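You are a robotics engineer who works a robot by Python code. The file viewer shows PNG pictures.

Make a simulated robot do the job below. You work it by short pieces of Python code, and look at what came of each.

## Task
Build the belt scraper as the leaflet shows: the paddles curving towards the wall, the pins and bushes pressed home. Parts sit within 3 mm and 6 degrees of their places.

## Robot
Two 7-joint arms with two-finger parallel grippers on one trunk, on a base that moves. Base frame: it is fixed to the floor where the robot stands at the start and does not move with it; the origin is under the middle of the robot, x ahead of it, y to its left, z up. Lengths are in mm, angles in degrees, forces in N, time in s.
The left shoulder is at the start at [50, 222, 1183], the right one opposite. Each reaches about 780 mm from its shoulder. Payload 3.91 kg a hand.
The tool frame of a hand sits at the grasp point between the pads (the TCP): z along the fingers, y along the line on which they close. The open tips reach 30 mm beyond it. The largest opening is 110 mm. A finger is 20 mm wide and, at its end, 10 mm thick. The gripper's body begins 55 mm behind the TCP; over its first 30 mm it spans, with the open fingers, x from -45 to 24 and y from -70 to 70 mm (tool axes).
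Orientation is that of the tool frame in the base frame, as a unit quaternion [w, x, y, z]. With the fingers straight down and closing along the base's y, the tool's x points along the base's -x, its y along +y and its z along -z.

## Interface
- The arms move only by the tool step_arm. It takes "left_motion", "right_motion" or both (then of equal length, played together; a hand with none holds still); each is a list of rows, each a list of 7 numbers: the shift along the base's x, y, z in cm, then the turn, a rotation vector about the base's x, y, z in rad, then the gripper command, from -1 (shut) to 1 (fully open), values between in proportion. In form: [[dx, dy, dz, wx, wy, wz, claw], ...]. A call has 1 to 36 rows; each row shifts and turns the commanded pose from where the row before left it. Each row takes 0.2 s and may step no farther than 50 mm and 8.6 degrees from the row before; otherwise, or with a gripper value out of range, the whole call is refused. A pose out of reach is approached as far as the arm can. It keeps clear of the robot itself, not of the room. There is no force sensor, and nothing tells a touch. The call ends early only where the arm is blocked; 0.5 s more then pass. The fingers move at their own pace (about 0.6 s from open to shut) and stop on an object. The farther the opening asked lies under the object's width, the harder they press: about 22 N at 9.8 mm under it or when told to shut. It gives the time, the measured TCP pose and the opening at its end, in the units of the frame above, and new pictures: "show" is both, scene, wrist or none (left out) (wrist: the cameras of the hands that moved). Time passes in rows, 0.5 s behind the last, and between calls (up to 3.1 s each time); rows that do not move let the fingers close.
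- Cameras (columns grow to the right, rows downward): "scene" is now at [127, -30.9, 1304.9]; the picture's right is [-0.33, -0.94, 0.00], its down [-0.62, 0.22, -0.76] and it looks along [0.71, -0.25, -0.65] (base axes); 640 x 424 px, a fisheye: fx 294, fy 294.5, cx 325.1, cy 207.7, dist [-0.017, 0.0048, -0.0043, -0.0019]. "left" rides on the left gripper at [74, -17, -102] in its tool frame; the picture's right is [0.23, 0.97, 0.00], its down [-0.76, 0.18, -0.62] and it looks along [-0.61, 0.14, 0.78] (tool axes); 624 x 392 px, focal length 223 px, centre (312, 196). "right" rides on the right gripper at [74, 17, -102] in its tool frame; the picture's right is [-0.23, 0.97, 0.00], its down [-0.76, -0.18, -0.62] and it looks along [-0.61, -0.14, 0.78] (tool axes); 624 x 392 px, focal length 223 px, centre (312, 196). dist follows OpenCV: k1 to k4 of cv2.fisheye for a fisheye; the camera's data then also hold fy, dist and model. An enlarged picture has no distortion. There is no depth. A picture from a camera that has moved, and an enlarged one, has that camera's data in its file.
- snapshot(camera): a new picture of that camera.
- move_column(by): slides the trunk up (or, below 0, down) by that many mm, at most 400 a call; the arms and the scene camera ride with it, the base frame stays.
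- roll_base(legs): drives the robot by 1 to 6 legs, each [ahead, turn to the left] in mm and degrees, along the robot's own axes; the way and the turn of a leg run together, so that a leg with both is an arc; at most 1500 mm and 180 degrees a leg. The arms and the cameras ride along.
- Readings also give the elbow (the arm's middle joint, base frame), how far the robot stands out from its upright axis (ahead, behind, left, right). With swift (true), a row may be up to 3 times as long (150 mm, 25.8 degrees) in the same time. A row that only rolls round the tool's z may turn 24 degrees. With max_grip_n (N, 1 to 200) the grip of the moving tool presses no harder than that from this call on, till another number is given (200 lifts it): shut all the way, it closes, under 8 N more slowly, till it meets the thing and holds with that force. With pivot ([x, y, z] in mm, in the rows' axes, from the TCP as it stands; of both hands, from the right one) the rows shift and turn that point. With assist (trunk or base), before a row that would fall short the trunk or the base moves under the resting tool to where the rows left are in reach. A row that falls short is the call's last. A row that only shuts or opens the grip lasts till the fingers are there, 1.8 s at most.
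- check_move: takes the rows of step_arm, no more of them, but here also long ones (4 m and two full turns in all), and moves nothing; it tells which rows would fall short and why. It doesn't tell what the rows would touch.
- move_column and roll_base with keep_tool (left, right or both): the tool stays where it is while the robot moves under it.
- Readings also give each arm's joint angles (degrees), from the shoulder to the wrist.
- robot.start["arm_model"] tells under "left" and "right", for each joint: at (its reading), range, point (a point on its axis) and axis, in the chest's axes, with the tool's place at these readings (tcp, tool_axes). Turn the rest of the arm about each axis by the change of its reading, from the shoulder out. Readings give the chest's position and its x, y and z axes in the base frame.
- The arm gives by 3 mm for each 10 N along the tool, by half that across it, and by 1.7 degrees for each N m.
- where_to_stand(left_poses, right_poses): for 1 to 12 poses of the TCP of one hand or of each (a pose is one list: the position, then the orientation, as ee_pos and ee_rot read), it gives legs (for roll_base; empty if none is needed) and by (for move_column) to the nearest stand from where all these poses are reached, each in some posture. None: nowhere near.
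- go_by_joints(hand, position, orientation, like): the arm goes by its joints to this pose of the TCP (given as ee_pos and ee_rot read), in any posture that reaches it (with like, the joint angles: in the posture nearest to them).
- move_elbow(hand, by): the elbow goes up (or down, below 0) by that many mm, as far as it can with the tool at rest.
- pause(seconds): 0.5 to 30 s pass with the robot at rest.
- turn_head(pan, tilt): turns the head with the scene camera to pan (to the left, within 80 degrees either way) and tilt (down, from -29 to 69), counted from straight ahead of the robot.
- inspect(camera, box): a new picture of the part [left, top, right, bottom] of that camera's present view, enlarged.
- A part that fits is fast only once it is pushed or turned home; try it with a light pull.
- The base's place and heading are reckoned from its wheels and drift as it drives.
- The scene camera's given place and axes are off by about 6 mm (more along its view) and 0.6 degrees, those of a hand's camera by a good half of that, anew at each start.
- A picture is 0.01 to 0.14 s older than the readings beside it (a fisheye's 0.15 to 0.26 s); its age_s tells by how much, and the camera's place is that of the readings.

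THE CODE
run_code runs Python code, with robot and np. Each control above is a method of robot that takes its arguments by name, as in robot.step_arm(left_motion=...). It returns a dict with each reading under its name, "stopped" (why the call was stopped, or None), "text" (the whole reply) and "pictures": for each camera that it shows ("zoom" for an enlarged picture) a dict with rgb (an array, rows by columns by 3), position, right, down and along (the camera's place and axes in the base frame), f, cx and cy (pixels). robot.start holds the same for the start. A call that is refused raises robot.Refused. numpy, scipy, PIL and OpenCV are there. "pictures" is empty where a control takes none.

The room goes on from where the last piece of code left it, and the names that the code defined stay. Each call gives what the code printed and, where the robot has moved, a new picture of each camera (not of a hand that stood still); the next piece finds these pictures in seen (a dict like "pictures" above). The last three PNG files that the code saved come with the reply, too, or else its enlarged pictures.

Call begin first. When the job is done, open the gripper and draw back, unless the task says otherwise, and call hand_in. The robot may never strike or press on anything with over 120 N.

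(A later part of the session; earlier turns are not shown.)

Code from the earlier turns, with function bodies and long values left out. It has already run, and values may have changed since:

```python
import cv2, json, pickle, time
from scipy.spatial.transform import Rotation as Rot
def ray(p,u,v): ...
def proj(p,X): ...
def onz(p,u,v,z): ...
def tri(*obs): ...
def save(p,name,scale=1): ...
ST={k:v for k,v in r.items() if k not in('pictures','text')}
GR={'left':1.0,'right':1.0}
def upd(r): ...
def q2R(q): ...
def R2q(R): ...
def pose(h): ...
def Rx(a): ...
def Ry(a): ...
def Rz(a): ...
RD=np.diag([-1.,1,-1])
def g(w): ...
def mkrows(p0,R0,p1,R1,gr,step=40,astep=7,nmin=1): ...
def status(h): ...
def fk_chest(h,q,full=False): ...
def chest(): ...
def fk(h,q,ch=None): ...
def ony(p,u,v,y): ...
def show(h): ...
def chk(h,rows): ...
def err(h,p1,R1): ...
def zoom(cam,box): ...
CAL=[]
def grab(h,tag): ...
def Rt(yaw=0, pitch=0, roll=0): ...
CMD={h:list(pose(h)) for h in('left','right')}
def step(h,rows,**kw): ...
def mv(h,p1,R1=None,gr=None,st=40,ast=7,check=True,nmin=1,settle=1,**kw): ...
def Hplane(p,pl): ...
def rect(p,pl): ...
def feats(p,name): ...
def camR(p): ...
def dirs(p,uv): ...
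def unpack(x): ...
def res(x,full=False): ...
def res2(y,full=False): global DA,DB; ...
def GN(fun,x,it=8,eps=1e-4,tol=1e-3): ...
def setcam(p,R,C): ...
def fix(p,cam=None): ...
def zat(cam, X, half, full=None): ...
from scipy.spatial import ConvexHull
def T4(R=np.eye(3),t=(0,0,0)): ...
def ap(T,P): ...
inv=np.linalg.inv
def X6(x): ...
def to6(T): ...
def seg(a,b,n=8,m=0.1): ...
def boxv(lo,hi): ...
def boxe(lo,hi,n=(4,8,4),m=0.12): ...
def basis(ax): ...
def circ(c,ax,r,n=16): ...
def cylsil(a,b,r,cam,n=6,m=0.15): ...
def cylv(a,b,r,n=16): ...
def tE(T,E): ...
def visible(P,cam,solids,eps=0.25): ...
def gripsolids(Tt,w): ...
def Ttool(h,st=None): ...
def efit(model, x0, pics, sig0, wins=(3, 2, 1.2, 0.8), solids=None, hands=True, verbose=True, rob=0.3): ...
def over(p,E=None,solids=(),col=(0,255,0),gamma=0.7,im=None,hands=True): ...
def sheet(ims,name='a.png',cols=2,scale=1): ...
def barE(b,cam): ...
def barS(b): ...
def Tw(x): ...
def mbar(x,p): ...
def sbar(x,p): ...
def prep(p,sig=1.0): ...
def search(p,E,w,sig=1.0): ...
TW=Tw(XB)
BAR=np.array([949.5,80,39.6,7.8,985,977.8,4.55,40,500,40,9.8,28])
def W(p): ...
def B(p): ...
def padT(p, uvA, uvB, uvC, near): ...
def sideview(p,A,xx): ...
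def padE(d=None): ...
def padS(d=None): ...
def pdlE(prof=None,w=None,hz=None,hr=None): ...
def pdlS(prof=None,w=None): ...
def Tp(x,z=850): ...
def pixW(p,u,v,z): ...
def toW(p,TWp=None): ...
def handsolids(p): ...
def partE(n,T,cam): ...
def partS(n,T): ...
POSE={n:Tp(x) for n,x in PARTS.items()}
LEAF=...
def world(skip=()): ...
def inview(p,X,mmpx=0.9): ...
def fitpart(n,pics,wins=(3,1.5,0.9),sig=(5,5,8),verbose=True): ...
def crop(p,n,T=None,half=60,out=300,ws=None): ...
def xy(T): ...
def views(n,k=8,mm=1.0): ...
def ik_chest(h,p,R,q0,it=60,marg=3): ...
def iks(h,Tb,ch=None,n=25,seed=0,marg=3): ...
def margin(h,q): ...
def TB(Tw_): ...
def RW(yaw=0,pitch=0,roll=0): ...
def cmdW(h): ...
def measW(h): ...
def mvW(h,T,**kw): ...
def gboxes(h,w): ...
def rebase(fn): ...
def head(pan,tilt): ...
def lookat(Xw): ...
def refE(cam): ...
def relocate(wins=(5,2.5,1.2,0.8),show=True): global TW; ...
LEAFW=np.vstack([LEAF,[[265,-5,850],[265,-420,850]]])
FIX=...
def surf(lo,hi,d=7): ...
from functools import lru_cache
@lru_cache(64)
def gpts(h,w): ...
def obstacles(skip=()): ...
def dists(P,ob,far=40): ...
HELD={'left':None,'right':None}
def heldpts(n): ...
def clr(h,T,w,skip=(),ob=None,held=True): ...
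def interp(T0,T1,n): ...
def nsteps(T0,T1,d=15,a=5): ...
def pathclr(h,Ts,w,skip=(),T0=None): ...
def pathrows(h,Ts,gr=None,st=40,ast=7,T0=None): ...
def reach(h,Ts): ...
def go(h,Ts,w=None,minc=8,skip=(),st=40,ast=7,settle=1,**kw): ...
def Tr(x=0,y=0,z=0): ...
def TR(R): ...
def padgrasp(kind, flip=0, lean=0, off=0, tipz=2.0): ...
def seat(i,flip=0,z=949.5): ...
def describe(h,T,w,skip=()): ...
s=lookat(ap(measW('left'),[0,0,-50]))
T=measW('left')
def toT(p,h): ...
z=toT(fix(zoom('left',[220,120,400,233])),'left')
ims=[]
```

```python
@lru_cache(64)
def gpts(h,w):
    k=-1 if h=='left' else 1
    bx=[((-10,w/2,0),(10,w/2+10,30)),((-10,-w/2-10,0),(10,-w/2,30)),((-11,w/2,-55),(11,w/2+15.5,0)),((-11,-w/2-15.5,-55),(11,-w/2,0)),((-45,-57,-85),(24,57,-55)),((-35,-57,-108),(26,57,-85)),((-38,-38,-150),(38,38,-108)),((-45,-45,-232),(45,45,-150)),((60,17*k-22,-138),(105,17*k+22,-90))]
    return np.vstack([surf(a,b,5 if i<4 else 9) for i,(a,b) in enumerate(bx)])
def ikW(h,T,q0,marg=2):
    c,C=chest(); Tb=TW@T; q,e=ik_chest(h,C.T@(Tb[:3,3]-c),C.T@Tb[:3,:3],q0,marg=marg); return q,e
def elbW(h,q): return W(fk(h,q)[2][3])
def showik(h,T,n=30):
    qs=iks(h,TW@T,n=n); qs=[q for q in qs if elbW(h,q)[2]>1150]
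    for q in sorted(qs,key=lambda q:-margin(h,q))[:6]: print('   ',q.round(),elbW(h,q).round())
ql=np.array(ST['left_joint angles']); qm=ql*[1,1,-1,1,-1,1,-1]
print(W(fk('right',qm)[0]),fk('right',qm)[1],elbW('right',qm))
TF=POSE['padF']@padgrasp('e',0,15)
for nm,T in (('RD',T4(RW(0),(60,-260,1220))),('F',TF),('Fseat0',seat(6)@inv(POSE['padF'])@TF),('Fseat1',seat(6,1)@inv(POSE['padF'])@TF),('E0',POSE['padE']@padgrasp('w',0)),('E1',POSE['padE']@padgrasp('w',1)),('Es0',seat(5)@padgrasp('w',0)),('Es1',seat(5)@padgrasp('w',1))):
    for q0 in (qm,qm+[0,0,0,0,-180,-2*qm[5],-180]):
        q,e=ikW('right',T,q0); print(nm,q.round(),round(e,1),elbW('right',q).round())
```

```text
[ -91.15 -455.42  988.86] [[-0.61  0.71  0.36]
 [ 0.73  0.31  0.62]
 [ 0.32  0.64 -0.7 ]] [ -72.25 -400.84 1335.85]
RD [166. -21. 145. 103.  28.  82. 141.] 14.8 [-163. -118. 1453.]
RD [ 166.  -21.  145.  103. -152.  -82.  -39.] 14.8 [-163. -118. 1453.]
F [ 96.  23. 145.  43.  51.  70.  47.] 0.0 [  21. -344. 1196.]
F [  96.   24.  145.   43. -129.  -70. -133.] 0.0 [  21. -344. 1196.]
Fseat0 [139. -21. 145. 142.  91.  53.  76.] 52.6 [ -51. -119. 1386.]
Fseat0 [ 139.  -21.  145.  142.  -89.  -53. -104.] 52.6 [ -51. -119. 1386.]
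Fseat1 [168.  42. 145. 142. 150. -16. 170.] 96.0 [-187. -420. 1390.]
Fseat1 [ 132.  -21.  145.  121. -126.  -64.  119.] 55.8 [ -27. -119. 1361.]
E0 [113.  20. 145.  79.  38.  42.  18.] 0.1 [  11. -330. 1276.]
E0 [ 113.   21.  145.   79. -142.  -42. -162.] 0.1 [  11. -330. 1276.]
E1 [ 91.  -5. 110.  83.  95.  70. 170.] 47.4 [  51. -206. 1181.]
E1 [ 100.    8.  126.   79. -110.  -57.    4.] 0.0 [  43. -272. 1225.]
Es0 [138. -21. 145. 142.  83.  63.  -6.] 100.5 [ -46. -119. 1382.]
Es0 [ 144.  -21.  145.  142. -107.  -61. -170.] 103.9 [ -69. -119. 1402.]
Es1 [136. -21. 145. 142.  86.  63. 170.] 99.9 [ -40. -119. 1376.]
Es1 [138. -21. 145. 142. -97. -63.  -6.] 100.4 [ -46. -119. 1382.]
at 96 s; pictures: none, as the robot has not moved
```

```python
qm=ql.copy()
print(W(fk('right',qm)[0]),fk('right',qm)[1],elbW('right',qm))
for nm,T in (('RD',T4(RW(0),(60,-260,1220))),('F',TF),('Fseat0',seat(6)@inv(POSE['padF'])@TF),('Fseat1',seat(6,1)@inv(POSE['padF'])@TF),('E0',POSE['padE']@padgrasp('w',0)),('E1',POSE['padE']@padgrasp('w',1)),('Es0',seat(5)@padgrasp('w',0)),('Es1',seat(5)@padgrasp('w',1))):
    for q0 in (qm,qm+[0,0,0,0,0,0,180]):
        q,e=ikW('right',T,q0); print(nm,T[:3,0],q.round(),round(e,1),elbW('right',q).round())
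```

```text
[  84.99 -117.84 1150.35] [[-1.    0.07  0.  ]
 [ 0.07  1.    0.  ]
 [-0.    0.01 -1.  ]] [ -56.35 -370.45 1350.36]
RD [-1.  0.  0.] [ 144.   57. -112.  106.  -56.  105. -132.] 0.0 [-136. -453. 1323.]
RD [-1.  0.  0.] [ 168.   48. -145.   94.  -43.   98.  170.] 128.4 [-189. -428. 1382.]
F [-0.18 -0.95 -0.26] [  68.   42. -145.    4. -162.  -83. -130.] 70.5 [ -42. -406. 1083.]
F [-0.18 -0.95 -0.26] [  92.   51. -132.   43.  -41.   68.   77.] 0.1 [ -50. -438. 1178.]
Fseat0 [-0.97 -0.   -0.26] [ 124.   57. -131.  142.  -98.   68.  -99.] 19.7 [ -97. -456. 1270.]
Fseat0 [-0.97 -0.   -0.26] [-22. 145. -12. 142. -21.   4. 170.] 69.9 [-140. -388. 1400.]
Fseat1 [ 0.97 -0.   -0.26] [ 133.   42. -145.  125.  -60.   63.   56.] 0.0 [ -69. -405. 1326.]
Fseat1 [ 0.97 -0.   -0.26] [ 119.   52. -127.  125.  -69.   76.   62.] 0.1 [ -71. -439. 1266.]
E0 [ 0.15 -0.99  0.  ] [  95.   80. -145.   89. -162.    2. -170.] 130.7 [-185. -505. 1172.]
E0 [ 0.15 -0.99  0.  ] [ 113.   70. -145.   79.  -74.   60.   82.] 0.0 [-138. -490. 1212.]
E1 [-0.15  0.99  0.  ] [ 113.   70. -145.   79.  -74.   60.  -98.] 0.0 [-138. -490. 1212.]
E1 [-0.15  0.99  0.  ] [ 103.   73. -130.   79.  -80.   64.  -97.] 0.0 [-148. -495. 1194.]
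Es0 [-0. -1.  0.] [ 124.   38. -127.  137.  -87.   65. -170.] 33.2 [ -37. -383. 1309.]
Es0 [-0. -1.  0.] [ 140.   19. -145.  134.  -66.   39.  170.] 0.1 [ -52. -300. 1391.]
Es1 [0. 1. 0.] [ 133.   27. -138.  134.  -74.   48.   -5.] 0.0 [ -40. -336. 1359.]
Es1 [0. 1. 0.] [ 111.   40. -115.  134.  -85.   72.   -1.] 0.0 [ -22. -393. 1261.]
at 96 s; pictures: none, as the robot has not moved
```

```python
go('left',T4(RW(0),(90,280,1180)))
go('right',T4(RW(-90),(40,-330,1240)))
def gj(h,T,like):
    Tb=TW@T; r=upd(robot.go_by_joints(hand=h,position=[float(v) for v in Tb[:3,3]],orientation=R2q(Tb[:3,:3]),like=[float(v) for v in like]))
    CMD[h]=[Tb[:3,3].copy(),Tb[:3,:3].copy()]
    if r['stopped']: print('STOPPED',r['stopped']); CMD[h]=list(pose(h))
    return r
T=T4(RW(-90),(60,-330,1240)); q,e=ikW('right',T,[125,55,-110,100,-56,100,-40]); print(q,e)
r=gj('right',T,q); print(r['text']); print(measW('right')[:3,3])
s=head(-20,35)
```

```text
[ 149.17   62.82 -116.45   99.34  -60.01  112.7   -53.83] 0.021946158071514787
t: 104.7
left_ee_pos: [781.1, -1.3, 1178.8]
left_ee_rot: [0.0, 0.026, 1.0, -0.002]
left_grip_width: 50.5
left_joint angles: [139.4, 56.9, -115.9, 106.6, -60.9, 99.0, -133.6]
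left_elbow: [584.7, 202.6, 1313.9]
right_ee_pos: [721.5, -605.7, 1239.7]
right_ee_rot: [-0.001, 0.726, 0.688, 0.0]
right_grip_width: 110.2
right_joint angles: [147.3, 63.1, -114.3, 99.2, -60.5, 113.2, -53.5]
right_elbow: [496.7, -733.6, 1305.3]
trunk travel left (down, up): [-425.0, 57.0]
robot x, y, heading: [385.8, -248.5, -3.5]
stands out: [429.0, 293.0, 532.0, 547.0]
chest position: [383.5, -247.5, 1184.8]
chest axes: [[0.9982, -0.0601, 0.0002], [0.0601, 0.9982, -0.0001], [-0.0002, 0.0001, 1.0]]
head pan, tilt: [25.7, 19.7]
[  60.34 -330.46 1239.7 ]
at 106 s; pictures: scene, right, left
```

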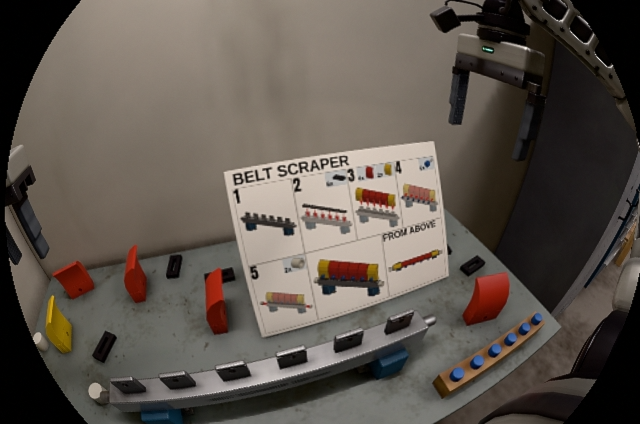

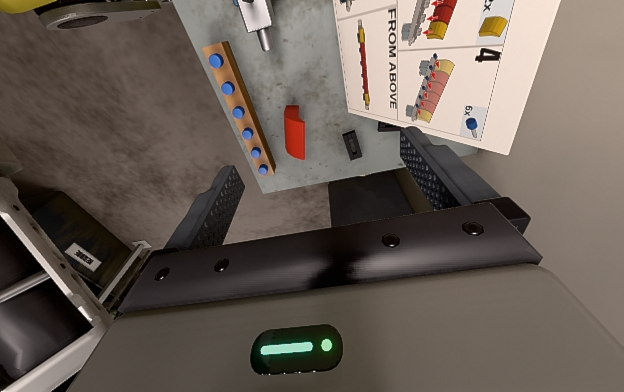

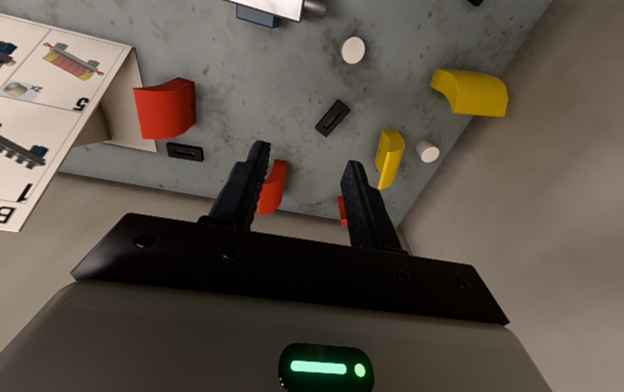

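```python
def wz(h,X,half=70):
    # enlarged wrist picture round a bench point
    full=dict(seenw[h]); Tt=Ttool(h); q=setcam(full,Tt[:3,:3]@CAMT[h][:3,:3],ap(Tt,CAMT[h][:3,3]))
    return toW(zat(h,B(X),half,q))
seenw={h:{k:v for k,v in seen[h].items()} for h in('left','right')}
CAMT={}
for h in('left','right'):
    ts=[inv(Ttool(h,c['st']))@T4(camR(fix(c['pics'][0])),fix(c['pics'][0])['position']) for c in CAL if c['cam']==h]
    print(h,np.std([t[:3,3] for t in ts],0),np.std([to6(inv(ts[0])@t)[3:] for t in ts],0))
    CAMT[h]=T4(Rot.from_matrix([t[:3,:3] for t in ts]).mean().as_matrix(),np.mean([t[:3,3] for t in ts],0)); print(CAMT[h])
def wcam(h): return ap(measW(h),CAMT[h][:3,3])
def wzpart(h,n,T=None,size=None):
    T=POSE[n] if T is None else T; X=ap(T,[0,0,6 if n.startswith('pad') else 15 if n[0] in 'bp' else 50]); size=size or (50 if n.startswith('pad') else 32 if n[0] in 'bp' else 75)
    d=np.linalg.norm(X-wcam(h)); return wz(h,X,float(np.clip(size/d*223*624/392,52,300)))
TF=POSE['padF']@padgrasp('e',0,15)
go('right',[T4(RW(-180),(70,-500,1140)),T4(RW(-270),(130,-540,1060)),TF@Tr(z=-100)],w=92); status('right')
p=wzpart('right','padF'); fitpart('padF',[p],wins=(3,1.5,0.8)); sheet([over(p,partE('padF',POSE['padF'],p['position']),world())])
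```

```text
left [0.95 0.92 0.97] [0.08 0.07 0.09]
[[   0.23   -0.76   -0.61   74.49]
 [   0.97    0.18    0.15  -15.47]
 [  -0.     -0.62    0.78 -101.38]
 [   0.      0.      0.      1.  ]]
right [0.56 0.89 1.05] [0.06 0.06 0.06]
[[  -0.23   -0.76   -0.61   73.15]
 [   0.97   -0.18   -0.14   15.49]
 [   0.     -0.62    0.78 -104.32]
 [   0.      0.      0.      1.  ]]
right pos [ 855.6 -789.3  976.1] z [ 0.06  0.25 -0.97] y [-0.97  0.24  0.  ] w 92.1 elb [585.1, -721.3, 1205.5] J [99.6, 57.0, -118.6, 43.5, -56.3, 82.0, 81.6] t 112.7
fit [ 212.89 -475.05   79.59] n 69 med 0.10 inl 0.90 sd [0.11 0.1  0.34]
at 113 s; pictures: scene, right, a.png
```

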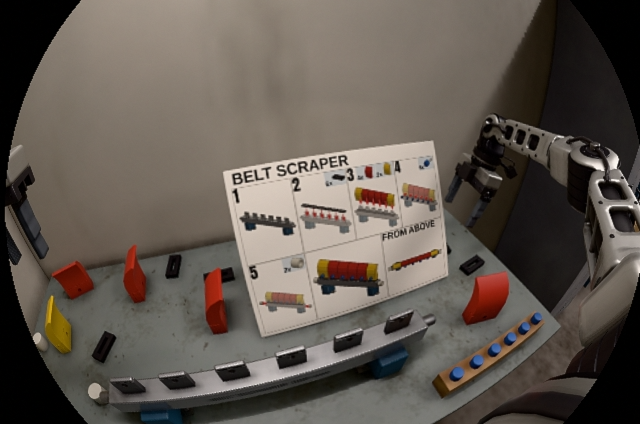

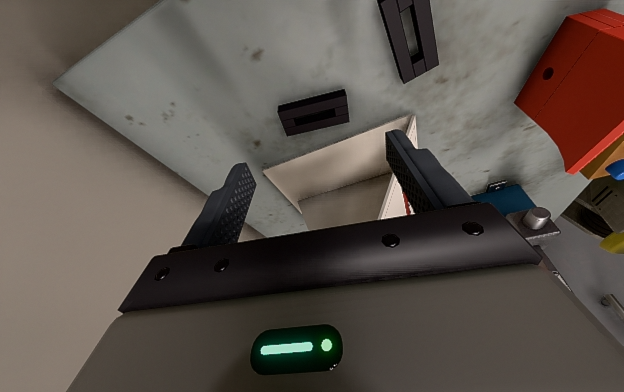

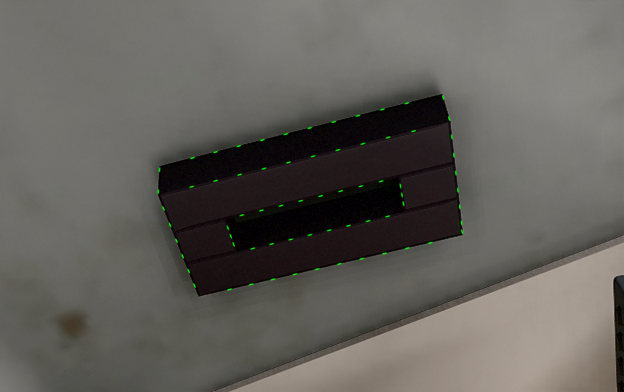

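```python
def wz(h,X,half=70):
    Tt=Ttool(h); q=setcam(seenw[h],Tt[:3,:3]@CAMT[h][:3,:3],ap(Tt,CAMT[h][:3,3])); p=zat(h,B(X),half,q)
    Ta=Tt@CAMT[h]; Tb=T4(camR(p),p['position']); Tm=Ta@X6(to6(inv(Ta)@Tb)/2)
    p=toW(setcam(p,Tm[:3,:3],Tm[:3,3])); p['h']=h; return p
def camT(p): return T4(camR(p),p['position'])
def toolof(p): return camT(p)@inv(CAMT[p['h']])
def handsolids(p):
    if 'st' not in p: return []
    st=p['st']; Ti=p.get('Ti',np.eye(4))
    return sum([gripsolids(toolof(p) if p.get('h')==h else Ti@Ttool(h,st),st[h+'_grip_width']) for h in('left','right')],[])
def gripsolids(Tt,w):
    s=[]
    for k in(1,-1):
        s.append(boxv((-11,k*(w/2-0.7),-10),(11,k*(w/2+11),31))); s.append(boxv((-12,k*(w/2-0.7),-56),(12,k*(w/2+16),2)))
    s.append(boxv((-35,-58,-107),(25,58,-55)))
    return [ap(Tt,v) for v in s]
def dT(Ta,Tb): return np.r_[Ta[:3,3]-Tb[:3,3],Rot.from_matrix(Ta[:3,:3]@Tb[:3,:3].T).as_rotvec(degrees=True)]
def nudge(h,d,nmin=1,settle=2,st=40,**kw):
    T=cmdW(h); T1=T4(Rot.from_rotvec(np.radians(d[3:6])).as_matrix()@T[:3,:3] if len(d)>3 else T[:3,:3],T[:3,3]+np.array(d[:3]))
    return mvW(h,T1,check=False,nmin=nmin,settle=settle,st=st,**kw)
def servo(h,T,tol=1.2,n=3,gain=0.8):
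    for i in range(n):
        e=dT(T,measW(h))
        if np.linalg.norm(e[:3])<tol and np.linalg.norm(e[3:])<0.5: break
        nudge(h,e*gain)
    return dT(measW(h),T)
def grip(h,w,n=5,**kw):
    r=step(h,[[0,0,0,0,0,0,g(w)]]*n,**kw); return ST[h+'_grip_width']
TF=POSE['padF']@padgrasp('e',0,15)
go('right',TF@Tr(z=-20),skip=('padF',),st=25); print(servo('right',TF@Tr(z=-20)))
p=wzpart('right','padF'); fitpart('padF',[p],wins=(2,1,0.8)); TF=POSE['padF']@padgrasp('e',0,15)
e=dT(TF,toolof(p)); print(e); nudge('right',e,st=6); print(dT(measW('right'),TF))
p=wzpart('right','padF'); fitpart('padF',[p],wins=(2,1,0.8)); print(to6(inv(POSE['padF']@padgrasp('e',0,15))@toolof(p)))
sheet([over(p,partE('padF',POSE['padF'],p['position']),world())])
```

```text
[-0.93 -0.42  1.43 -0.01  0.11 -0.33]
fit [ 212.48 -474.3    79.39] n 55 med 0.08 inl 0.96 sd [0.36 0.12 0.41]
[  0.85   5.93 -20.69   0.04  -0.1    0.07]
[-0.19  0.21  0.55 -0.02  0.09  0.03]
fit [ 210.99 -473.58   79.51] n 69 med 0.13 inl 1.00 sd [0.14 0.12 0.41]
[ 0.86 -1.39 -0.36 -0.05  0.04  0.1 ]
at 117 s; pictures: scene, right, a.png
```

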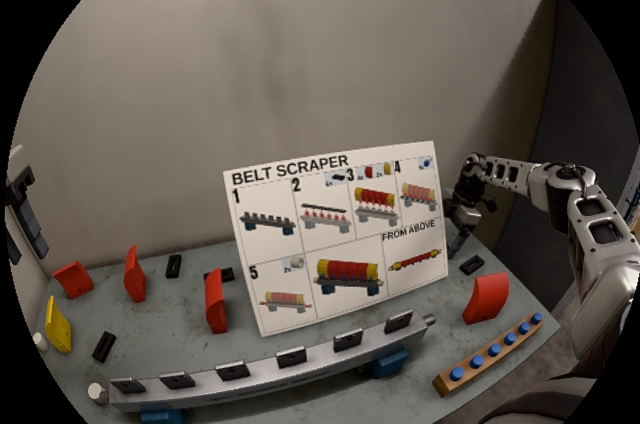

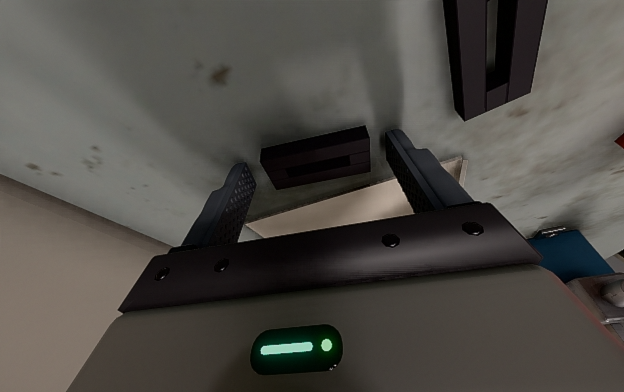

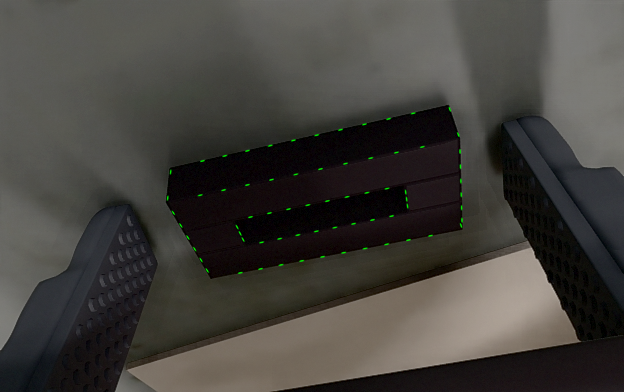

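```python
def toTool(p):
    Tc=CAMT[p['h']]; q=setcam(p,Tc[:3,:3],Tc[:3,3]); q['w']=p['st'][p['h']+'_grip_width']; q.pop('st'); return q
def inhand(h,sig=(2,1,2,2,3,2),wins=(2.5,1.2,0.7),draw=True,edges=None):
    n,T0=HELD[h]; p=wzpart(h,n,measW(h)@T0); q=toTool(p); gs=gripsolids(np.eye(4),q['w'])
    c=ap(T0,[0,0,6 if n.startswith('pad') else 60 if n[0] in 'RY' else 15])
    f=lambda x: Tr(*c)@X6(x)@Tr(*-c)@T0
    x,info=efit(lambda x,p:partE(n,f(x),p['position']),np.zeros(6),[q],sig,wins,solids=lambda x,p:gs+partS(n,f(x)),hands=False)
    HELD[h]=(n,f(x)); return over(q,partE(n,f(x),q['position']),gs+partS(n,f(x)),gamma=0.5)
def take(h,n,Tg,p=None):
    T=inv(toolof(p) if p else measW(h))@POSE[n]; G=inv(Tg)
    T[1,3]=G[1,3]; T[:3,:3]=G[:3,:3]
    HELD[h]=(n,T); POSE.pop(n)
print(grip('right',74,2),grip('right',0,4))
take('right','padF',padgrasp('e',0,15),p)
mvW('right',Tr(z=15)@cmdW('right'),st=8); go('right',cmdW('right')@Tr(z=-90),st=25); print(ST['right_grip_width'])
sheet([inhand('right')]); print(to6(HELD['right'][1]),to6(inv(padgrasp('e',0,15))))
```

```text
73.7 67.4
67.4
fit [ 0.33  0.21 -0.97 -0.33  0.67 -0.06] n 58 med 0.07 inl 1.00 sd [0.35 0.18 0.6  1.02 0.62 0.59]
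[   1.34    0.24   33.1    -0.14 -164.33    0.47] [   1.81    0.     33.73   -0.   -165.     -0.  ]
at 121 s; pictures: scene, right, a.png
```

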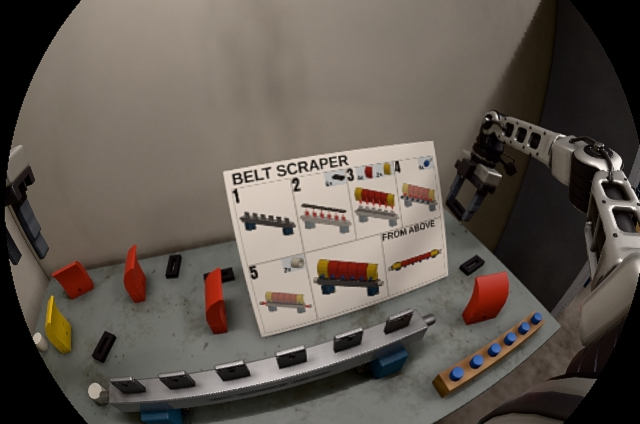

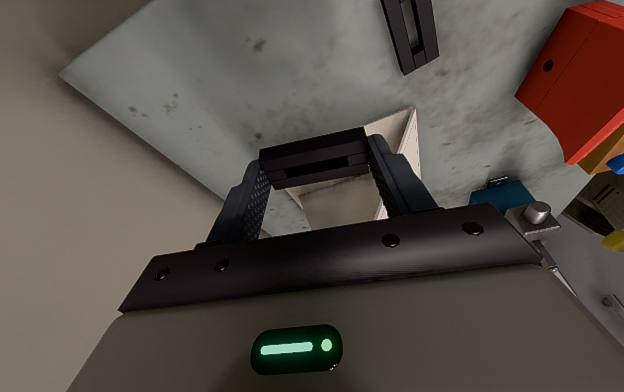

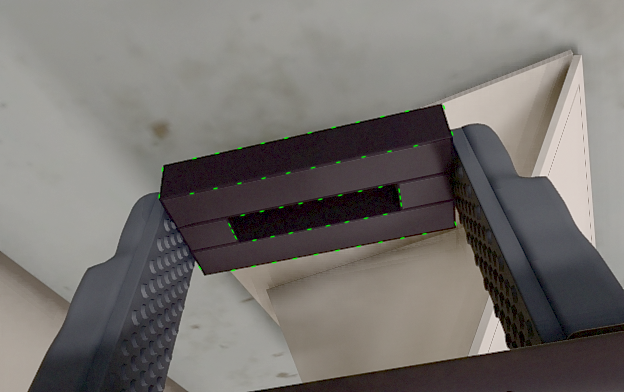

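```python
SEATED={}
def refE(cam):
    E=[barE(BAR,cam)]
    return np.vstack(E)
def locate(h,Xs,halfs,wins=(2.5,1.2,0.7),sig=(1.2,1.2,1.2,0.12,0.12,0.12),ref=None,verbose=False):
    ps=[wz(h,X,hf) for X,hf in zip(Xs,halfs)]; T0=toolof(ps[0]); c=ps[0]['position']; ref=ref or refE
    ws=world(); hs=partS(HELD[h][0],T0@HELD[h][1]) if HELD[h] else []
    f=lambda x: Tr(*c)@X6(x)@Tr(*-c)      # moves the bench in front of the camera
    x,info=efit(lambda x,p:tE(f(x),ref(p['position'])),np.zeros(6),ps,sig,wins,solids=lambda x,p:[ap(f(x),v) for v in ws]+hs,verbose=verbose)
    T=inv(f(x))@T0; ims=[]
    for p in ps:
        so=[ap(f(x),v) for v in ws]+hs; im=over(p,tE(f(x),ref(p['position'])),so,gamma=0.55)
        if HELD[h]: im=over(p,partE(HELD[h][0],T0@HELD[h][1],p['position']),so,col=(255,255,0),im=im)
        ims.append(im)
    return T,info,ims,x
def align(h,Tpart,Xs,halfs,tol=0.45,n=6,axes=(1,1,0.4),gain=0.9,**kw):
    for i in range(n+1):
        T,info,ims,x=locate(h,Xs,halfs,**kw); Tq=T@HELD[h][1]; e=dT(Tpart,Tq)
        print(' err',-e,'n',info['n'],'med %.2f'%info['med'],'corr',x[:3],'sd',info['sd'][:3])
        if (np.linalg.norm(e[:3]*axes)<tol and np.abs(e[3:]).max()<0.7) or i==n: break
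        nudge(h,dT(Tpart@inv(HELD[h][1]),T)*gain)
    return T,ims
G=inv(HELD['right'][1]); Th=seat(6,1,997)
go('right',[Tr(120,-520,1080)@TR(cmdW('right')[:3,:3]),Tr(40,-300,1100)@TR((Th@G)[:3,:3]),Tr(z=25)@Th@G]); go('right',Th@G,minc=3,st=12); status('right')
T,info,ims,x=locate('right',[[0,-180,975]],[150],verbose=True); print(dT(T@HELD['right'][1],Th)); sheet(ims,scale=1.5)
```

```text
right pos [ 674.3 -473.6 1029.4] z [-0.27  0.02 -0.96] y [-0.06 -1.   -0.  ] w 67.4 elb [577.1, -719.1, 1252.0] J [114.8, 56.2, -112.7, 125.2, -65.6, 87.4, 63.8] t 127.3
fit [ 0.25 -0.38  1.38  0.02  0.01  0.01] n 88 med 0.15 inl 0.93 sd [0.38 0.33 0.39 0.1  0.11 0.07]
[-0.26 -0.87 -1.04 -0.08 -0.12  0.05]
at 127 s; pictures: scene, right, a.png
```

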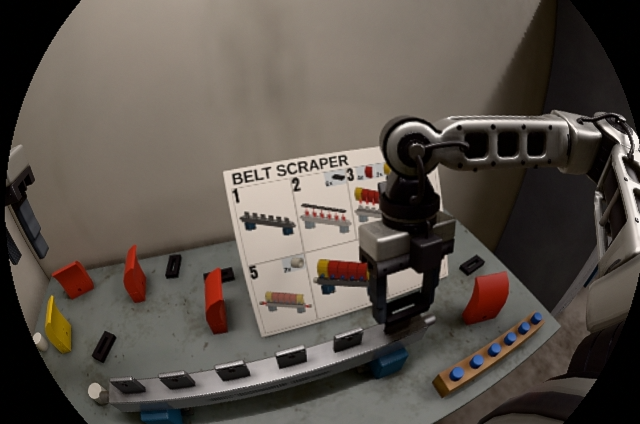

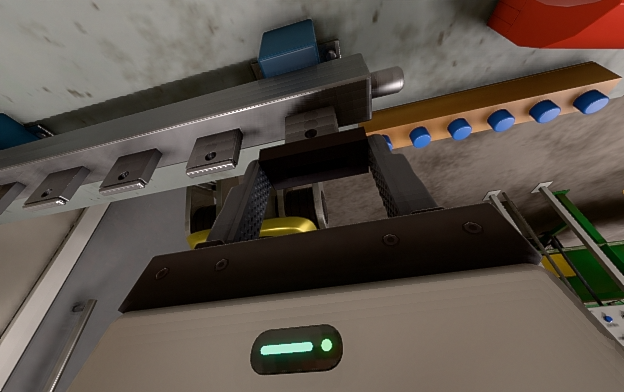

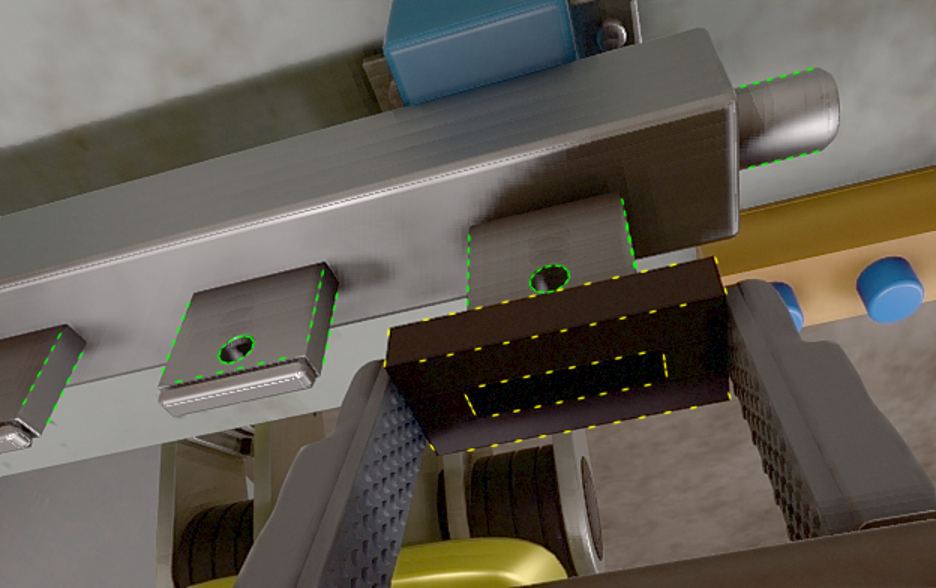

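```python
def sview(X,half=45,turn=True):
    s=lookat(X) if turn else head(*ST['head pan, tilt']); return toW(zat('scene',B(X),half,s))
T,ims=align('right',seat(6,1,994),[[0,-180,975]],[150],n=3)
p=sview([0,-200,985]); Tq=T@HELD['right'][1]
i0=over(p,np.vstack([partE('padF',Tq,p['position']),refE(p['position'])]),world()+partS('padF',Tq),gamma=0.55)
nudge('right',[0,0,-14],st=2.5)
T,info,ims,x=locate('right',[[0,-180,975]],[150]); print(dT(T@HELD['right'][1],seat(6,1,980)))
i1=inhand('right'); sheet([i0,np.vstack([ims[0],i1])])
```

```text
err [-0.26 -0.87  1.95 -0.08 -0.12  0.05] n 88 med 0.14 corr [ 0.26 -0.38  1.38] sd [0.38 0.33 0.39]
 err [ 0.28  0.34 -0.5  -0.08 -0.14  0.06] n 79 med 0.14 corr [ 0.58 -0.11  0.84] sd [0.38 0.33 0.41]
 err [1.12 0.1  0.24 0.15 0.35 0.01] n 83 med 0.16 corr [0.76 0.57 0.15] sd [0.37 0.33 0.41]
 err [ 0.02  0.42  0.15 -0.02 -0.16  0.05] n 81 med 0.12 corr [ 0.63 -0.01  0.07] sd [0.38 0.33 0.41]
[-0.12  0.01 -1.62 -0.01 -0.16 -0.05]
fit [-0.17 -0.06  0.24 -0.07 -0.99 -0.16] n 57 med 0.10 inl 0.95 sd [0.37 0.2  0.64 1.06 0.63 0.6 ]
at 132 s; pictures: scene, right, a.png
```

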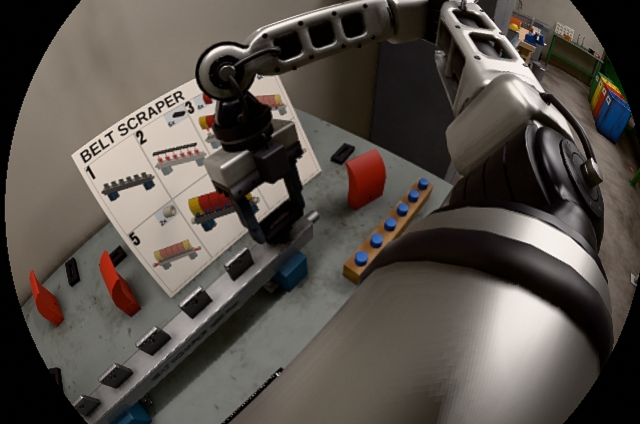

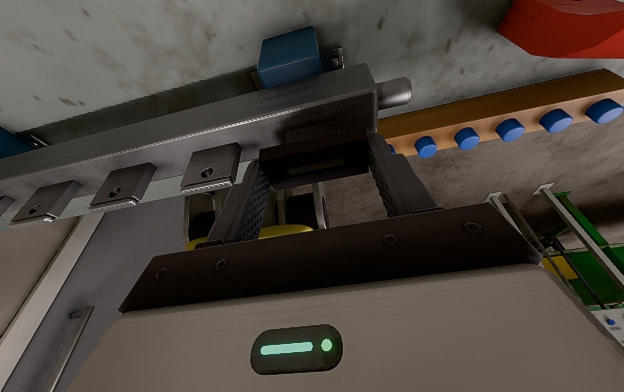

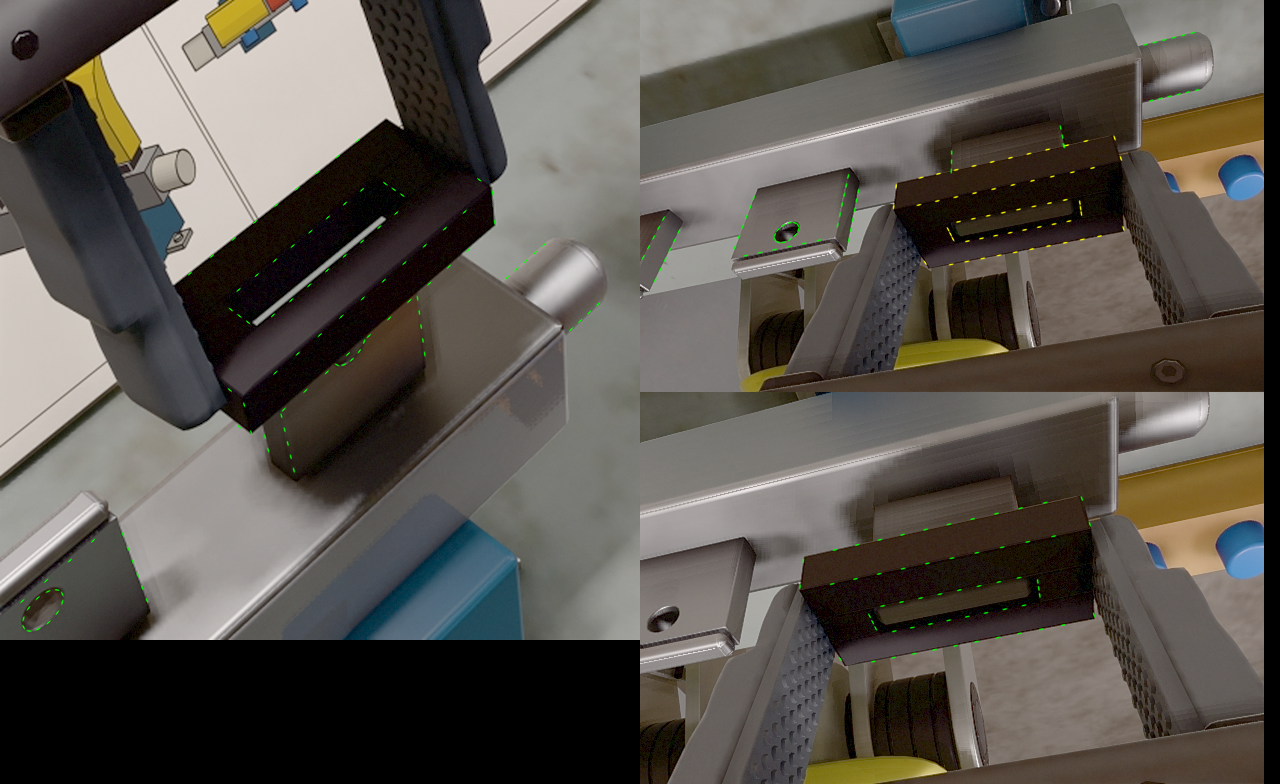

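```python
nudge('right',[0,0,-28.5],st=4)
T,info,ims,x=locate('right',[[0,-180,965]],[150]); i1=inhand('right'); print(dT(T@HELD['right'][1],seat(6,1)))
def release(h,Tseat,w,n=4):
    nme=HELD[h][0]; HELD[h]=None; POSE[nme]=Tseat; return grip(h,w,n)
print(release('right',seat(6,1),77))
nudge('right',[0,0,60],st=12); go('right',Tr(z=60)@cmdW('right'))
p=sview([0,-200,965]); 
sheet([over(p,partE('padF',POSE['padF'],p['position']),world(),gamma=0.55),np.vstack([ims[0],i1])])
```

```text
fit [-0.04 -0.1  -0.08 -0.37 -0.45 -0.2 ] n 50 med 0.13 inl 0.96 sd [0.43 0.28 0.74 1.24 0.89 0.67]
[-0.65  0.01  0.19 -0.39  1.37  0.43]
77.6
at 139 s; pictures: scene, right, a.png
```

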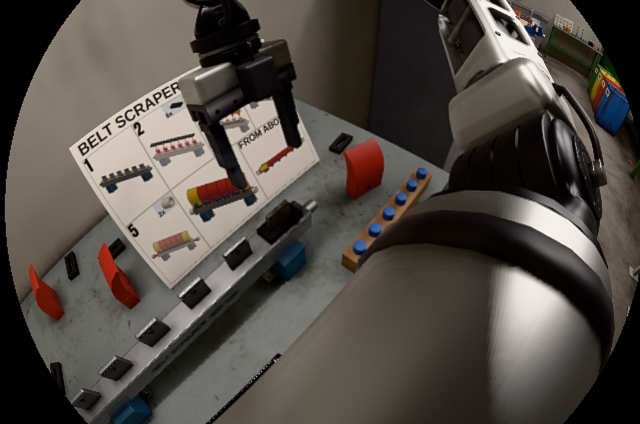

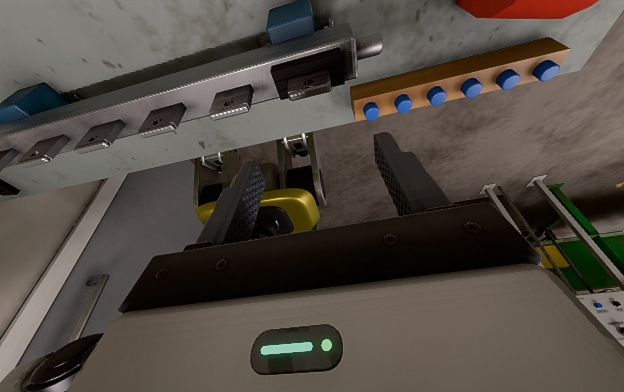

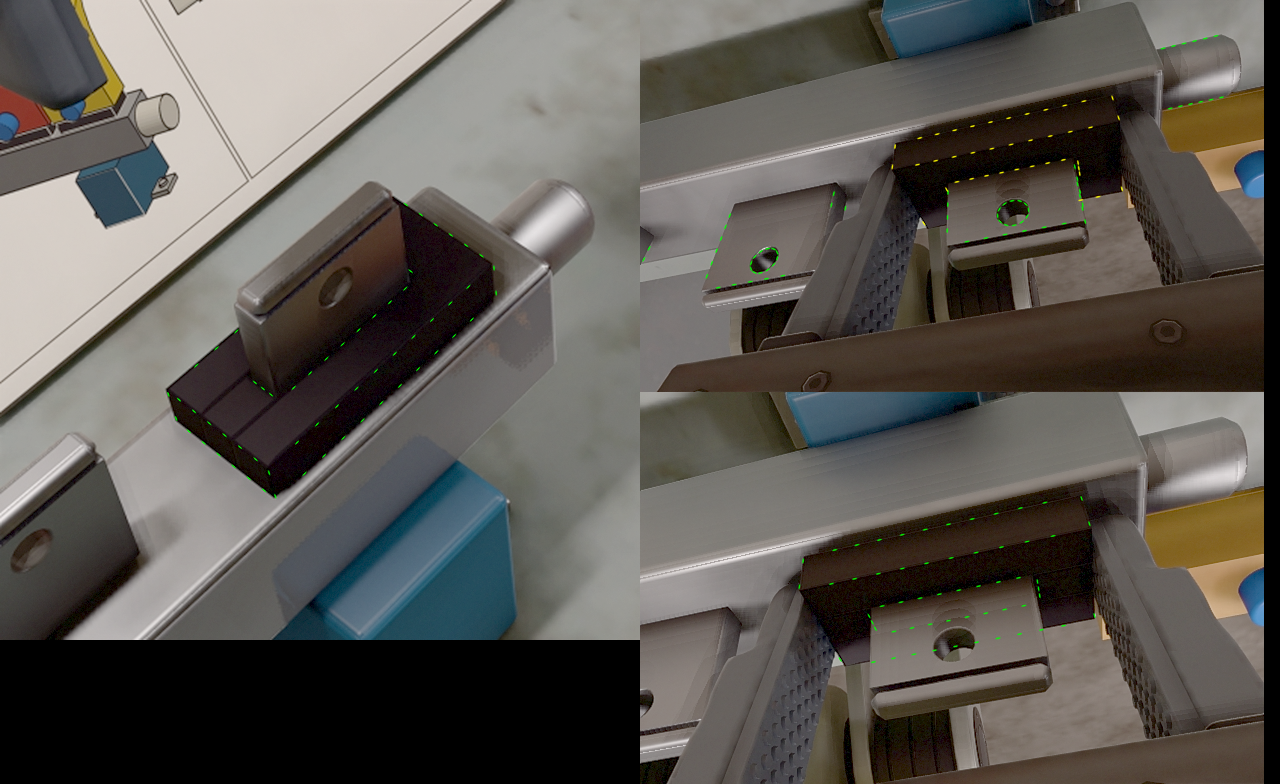

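```python
def pick_pad(h,n,ga,via,wopen=None,shift=0,minc=5):
    Gp=padgrasp(*ga); wopen=wopen or (52 if ga[0]=='w' else 90); ims=[]
    tg=lambda: POSE[n]@Gp@Tr(y=shift)
    go(h,via+[tg()@Tr(z=-80)],w=wopen,minc=minc)
    p=wzpart(h,n); fitpart(n,[p],wins=(3,1.5,0.8)); ims.append(over(p,partE(n,POSE[n],p['position']),world(),gamma=0.55))
    go(h,tg()@Tr(z=-18),skip=(n,),st=20,minc=minc,settle=2)
    p=wzpart(h,n); fitpart(n,[p],wins=(2,1,0.8)); e=dT(tg(),toolof(p)); nudge(h,e,st=6)
    p=wzpart(h,n); fitpart(n,[p],wins=(2,1,0.8)); e=dT(tg(),toolof(p)); print('at grasp',-e)
    if np.abs(e[:3]).max()>1.6:
        nudge(h,e*0.8); p=wzpart(h,n); fitpart(n,[p],wins=(2,1,0.8)); print('at grasp',-dT(tg(),toolof(p)))
    wp=30 if ga[0]=='w' else 68
    for w in np.linspace(wopen,wp+4,2 if not shift else 6)[1:]: grip(h,w,2 if not shift else 1)
    print('grip',grip(h,0,4)); take(h,n,Gp,p)
    mvW(h,Tr(z=15)@cmdW(h),st=8); go(h,cmdW(h)@Tr(z=-85),st=25,minc=minc); print(ST[h+'_grip_width'])
    ims.append(inhand(h)); return ims
def over_seat(h,i,flip,via,z=994):
    G=inv(HELD[h][1]); Th=seat(i,flip,z+2)
    go(h,[v if v.shape==(4,4) else T4((Th@G)[:3,:3],v) for v in map(np.array,via)]+[Tr(z=30)@Th@G]); go(h,Th@G,minc=3,st=12); status(h)
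    y=(3.5-i)*80; c=wcam(h)
    return align(h,seat(i,flip,z),[[0,y+0.35*(c[1]-y),975]],[150],n=3)
ims=pick_pad('right','padE',('w',1,0),[T4(RW(-130),(60,-420,1120))])
T,i2=over_seat('right',5,0,[(80,-450,1080),(10,-200,1090)])
sheet(ims+i2)
```

```text
fit [ 114.37 -507.11    8.55] n 77 med 0.09 inl 0.87 sd [0.08 0.12 0.23]
fit [ 113.84 -506.4     8.41] n 76 med 0.11 inl 0.88 sd [0.08 0.13 0.25]
fit [ 115.55 -506.38    8.44] n 76 med 0.12 inl 0.87 sd [0.09 0.13 0.26]
at grasp [ 0.2  -1.08 -1.96  0.22  0.29  0.04]
fit [ 113.88 -506.5     8.45] n 76 med 0.25 inl 0.86 sd [0.09 0.14 0.27]
at grasp [ 0.04 -0.14 -0.7   0.11 -0.47  0.01]
grip 28.9
28.9
fit [-0.23  0.03  0.74  0.06  1.8   0.22] n 56 med 0.08 inl 0.96 sd [0.35 0.17 0.68 1.04 0.64 0.38]
right pos [ 673.8 -391.6 1024.6] z [-0.   -0.04 -1.  ] y [ 1.   -0.05 -0.  ] w 28.9 elb [636.3, -667.5, 1253.6] J [108.8, 41.4, -101.3, 133.2, -78.9, 83.4, -1.1] t 154.1
 err [ 1.49  2.13 -1.48 -0.15  0.06  0.17] n 14 med 0.10 corr [ 0.07 -1.4   0.14] sd [0.37 0.56 1.18]
 err [-1.66 -0.45  1.35 -0.16  0.02  0.18] n 11 med 0.07 corr [ 0.74 -0.35 -0.07] sd [0.38 0.53 1.19]
 err [-0.58  0.22  0.56  0.14 -0.42 -0.35] n 11 med 0.10 corr [ 0.26 -0.21 -0.08] sd [0.38 0.52 1.19]
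 err [ 0.01 -0.81  0.34  0.17  0.37  0.25] n 11 med 0.05 corr [ 0.47 -0.08  0.02] sd [0.39 0.51 1.19]
at 156 s; pictures: scene, right, a.png
```

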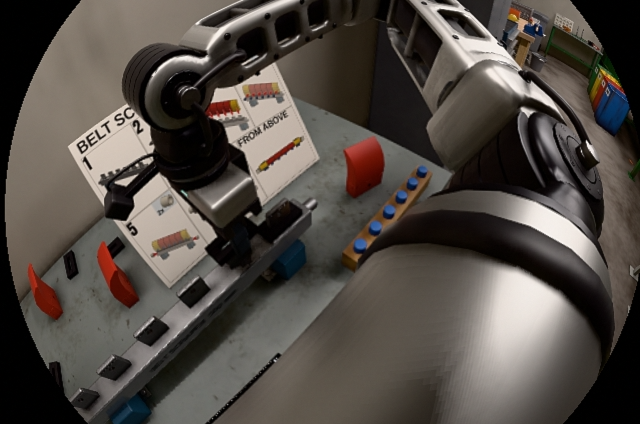

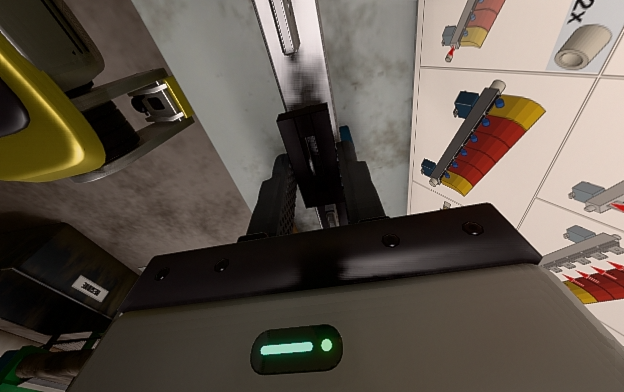

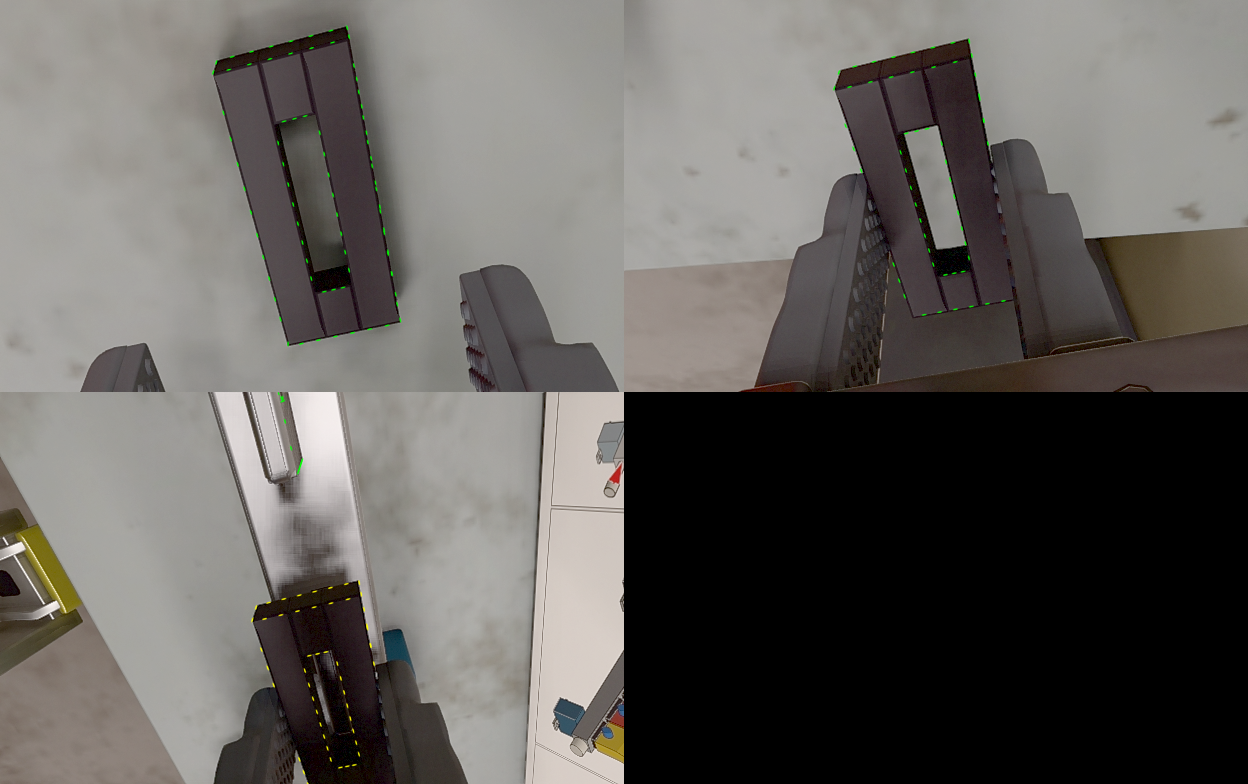

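```python
def relscene(h,T,X,half=45,turn=True,sig=(1.5,1.5,0.8)):
    p=sview(X,half,turn); n=HELD[h][0]; Tq=T@HELD[h][1]; ws=world(); hs=partS(n,Tq)
    xb,ib=efit(lambda x,p:tE(Tr(*x),refE(p['position'])),np.zeros(3),[p],(1.5,1.5,1.5),(2.5,1.2,0.7),solids=lambda x,p:[v+x for v in ws]+hs,verbose=False)
    xp,ip=efit(lambda x,p:partE(n,Tr(*x)@Tq,p['position']),xb,[p],sig,(2.5,1.2,0.7),solids=lambda x,p:[v+xb for v in ws]+[v+x for v in hs],verbose=False)
    so=[v+xb for v in ws]+[v+xp for v in hs]
    im=over(p,tE(Tr(*xb),refE(p['position'])),so,gamma=0.55); im=over(p,partE(n,Tr(*xp)@Tq,p['position']),so,col=(255,255,0),im=im)
    print('scene: bench',xb,ib['n'],'part-bench',xp-xb,ip['n'],'med %.2f %.2f'%(ib['med'],ip['med']))
    return Tr(*(xp-xb))@Tq,im
Tq,im=relscene('right',T,[0,-105,985],50); e=dT(seat(5,0,994),Tq); print(-e)
nudge('right',[e[0]*0.7,e[1]*0.7,-2]); nudge('right',[0,0,-12],st=2.5)
i1=inhand('right'); print(dT(measW('right')@HELD['right'][1],seat(5,0,980)))
Tq,im2=relscene('right',measW('right'),[0,-105,985],50,False); print(dT(Tq,seat(5,0,980)))
sheet([im,im2,i1],cols=3,scale=0.8)
```

```text
scene: bench [1.   0.82 0.08] 39 part-bench [-0.94  0.41 -0.33] 39 med 0.08 0.18
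[-0.93 -0.4   0.01  0.17  0.37  0.25]
fit [-0.    0.05 -0.26 -0.2  -0.42 -0.18] n 52 med 0.10 inl 1.00 sd [0.36 0.17 0.73 1.08 0.73 0.37]
[ 0.36 -1.23 -1.47 -0.25  0.15  0.39]
scene: bench [0.85 0.05 0.65] 27 part-bench [-0.07  1.04  0.04] 36 med 0.09 0.15
[ 0.29 -0.19 -1.44 -0.25  0.15  0.39]
at 161 s; pictures: scene, right, a.png
```

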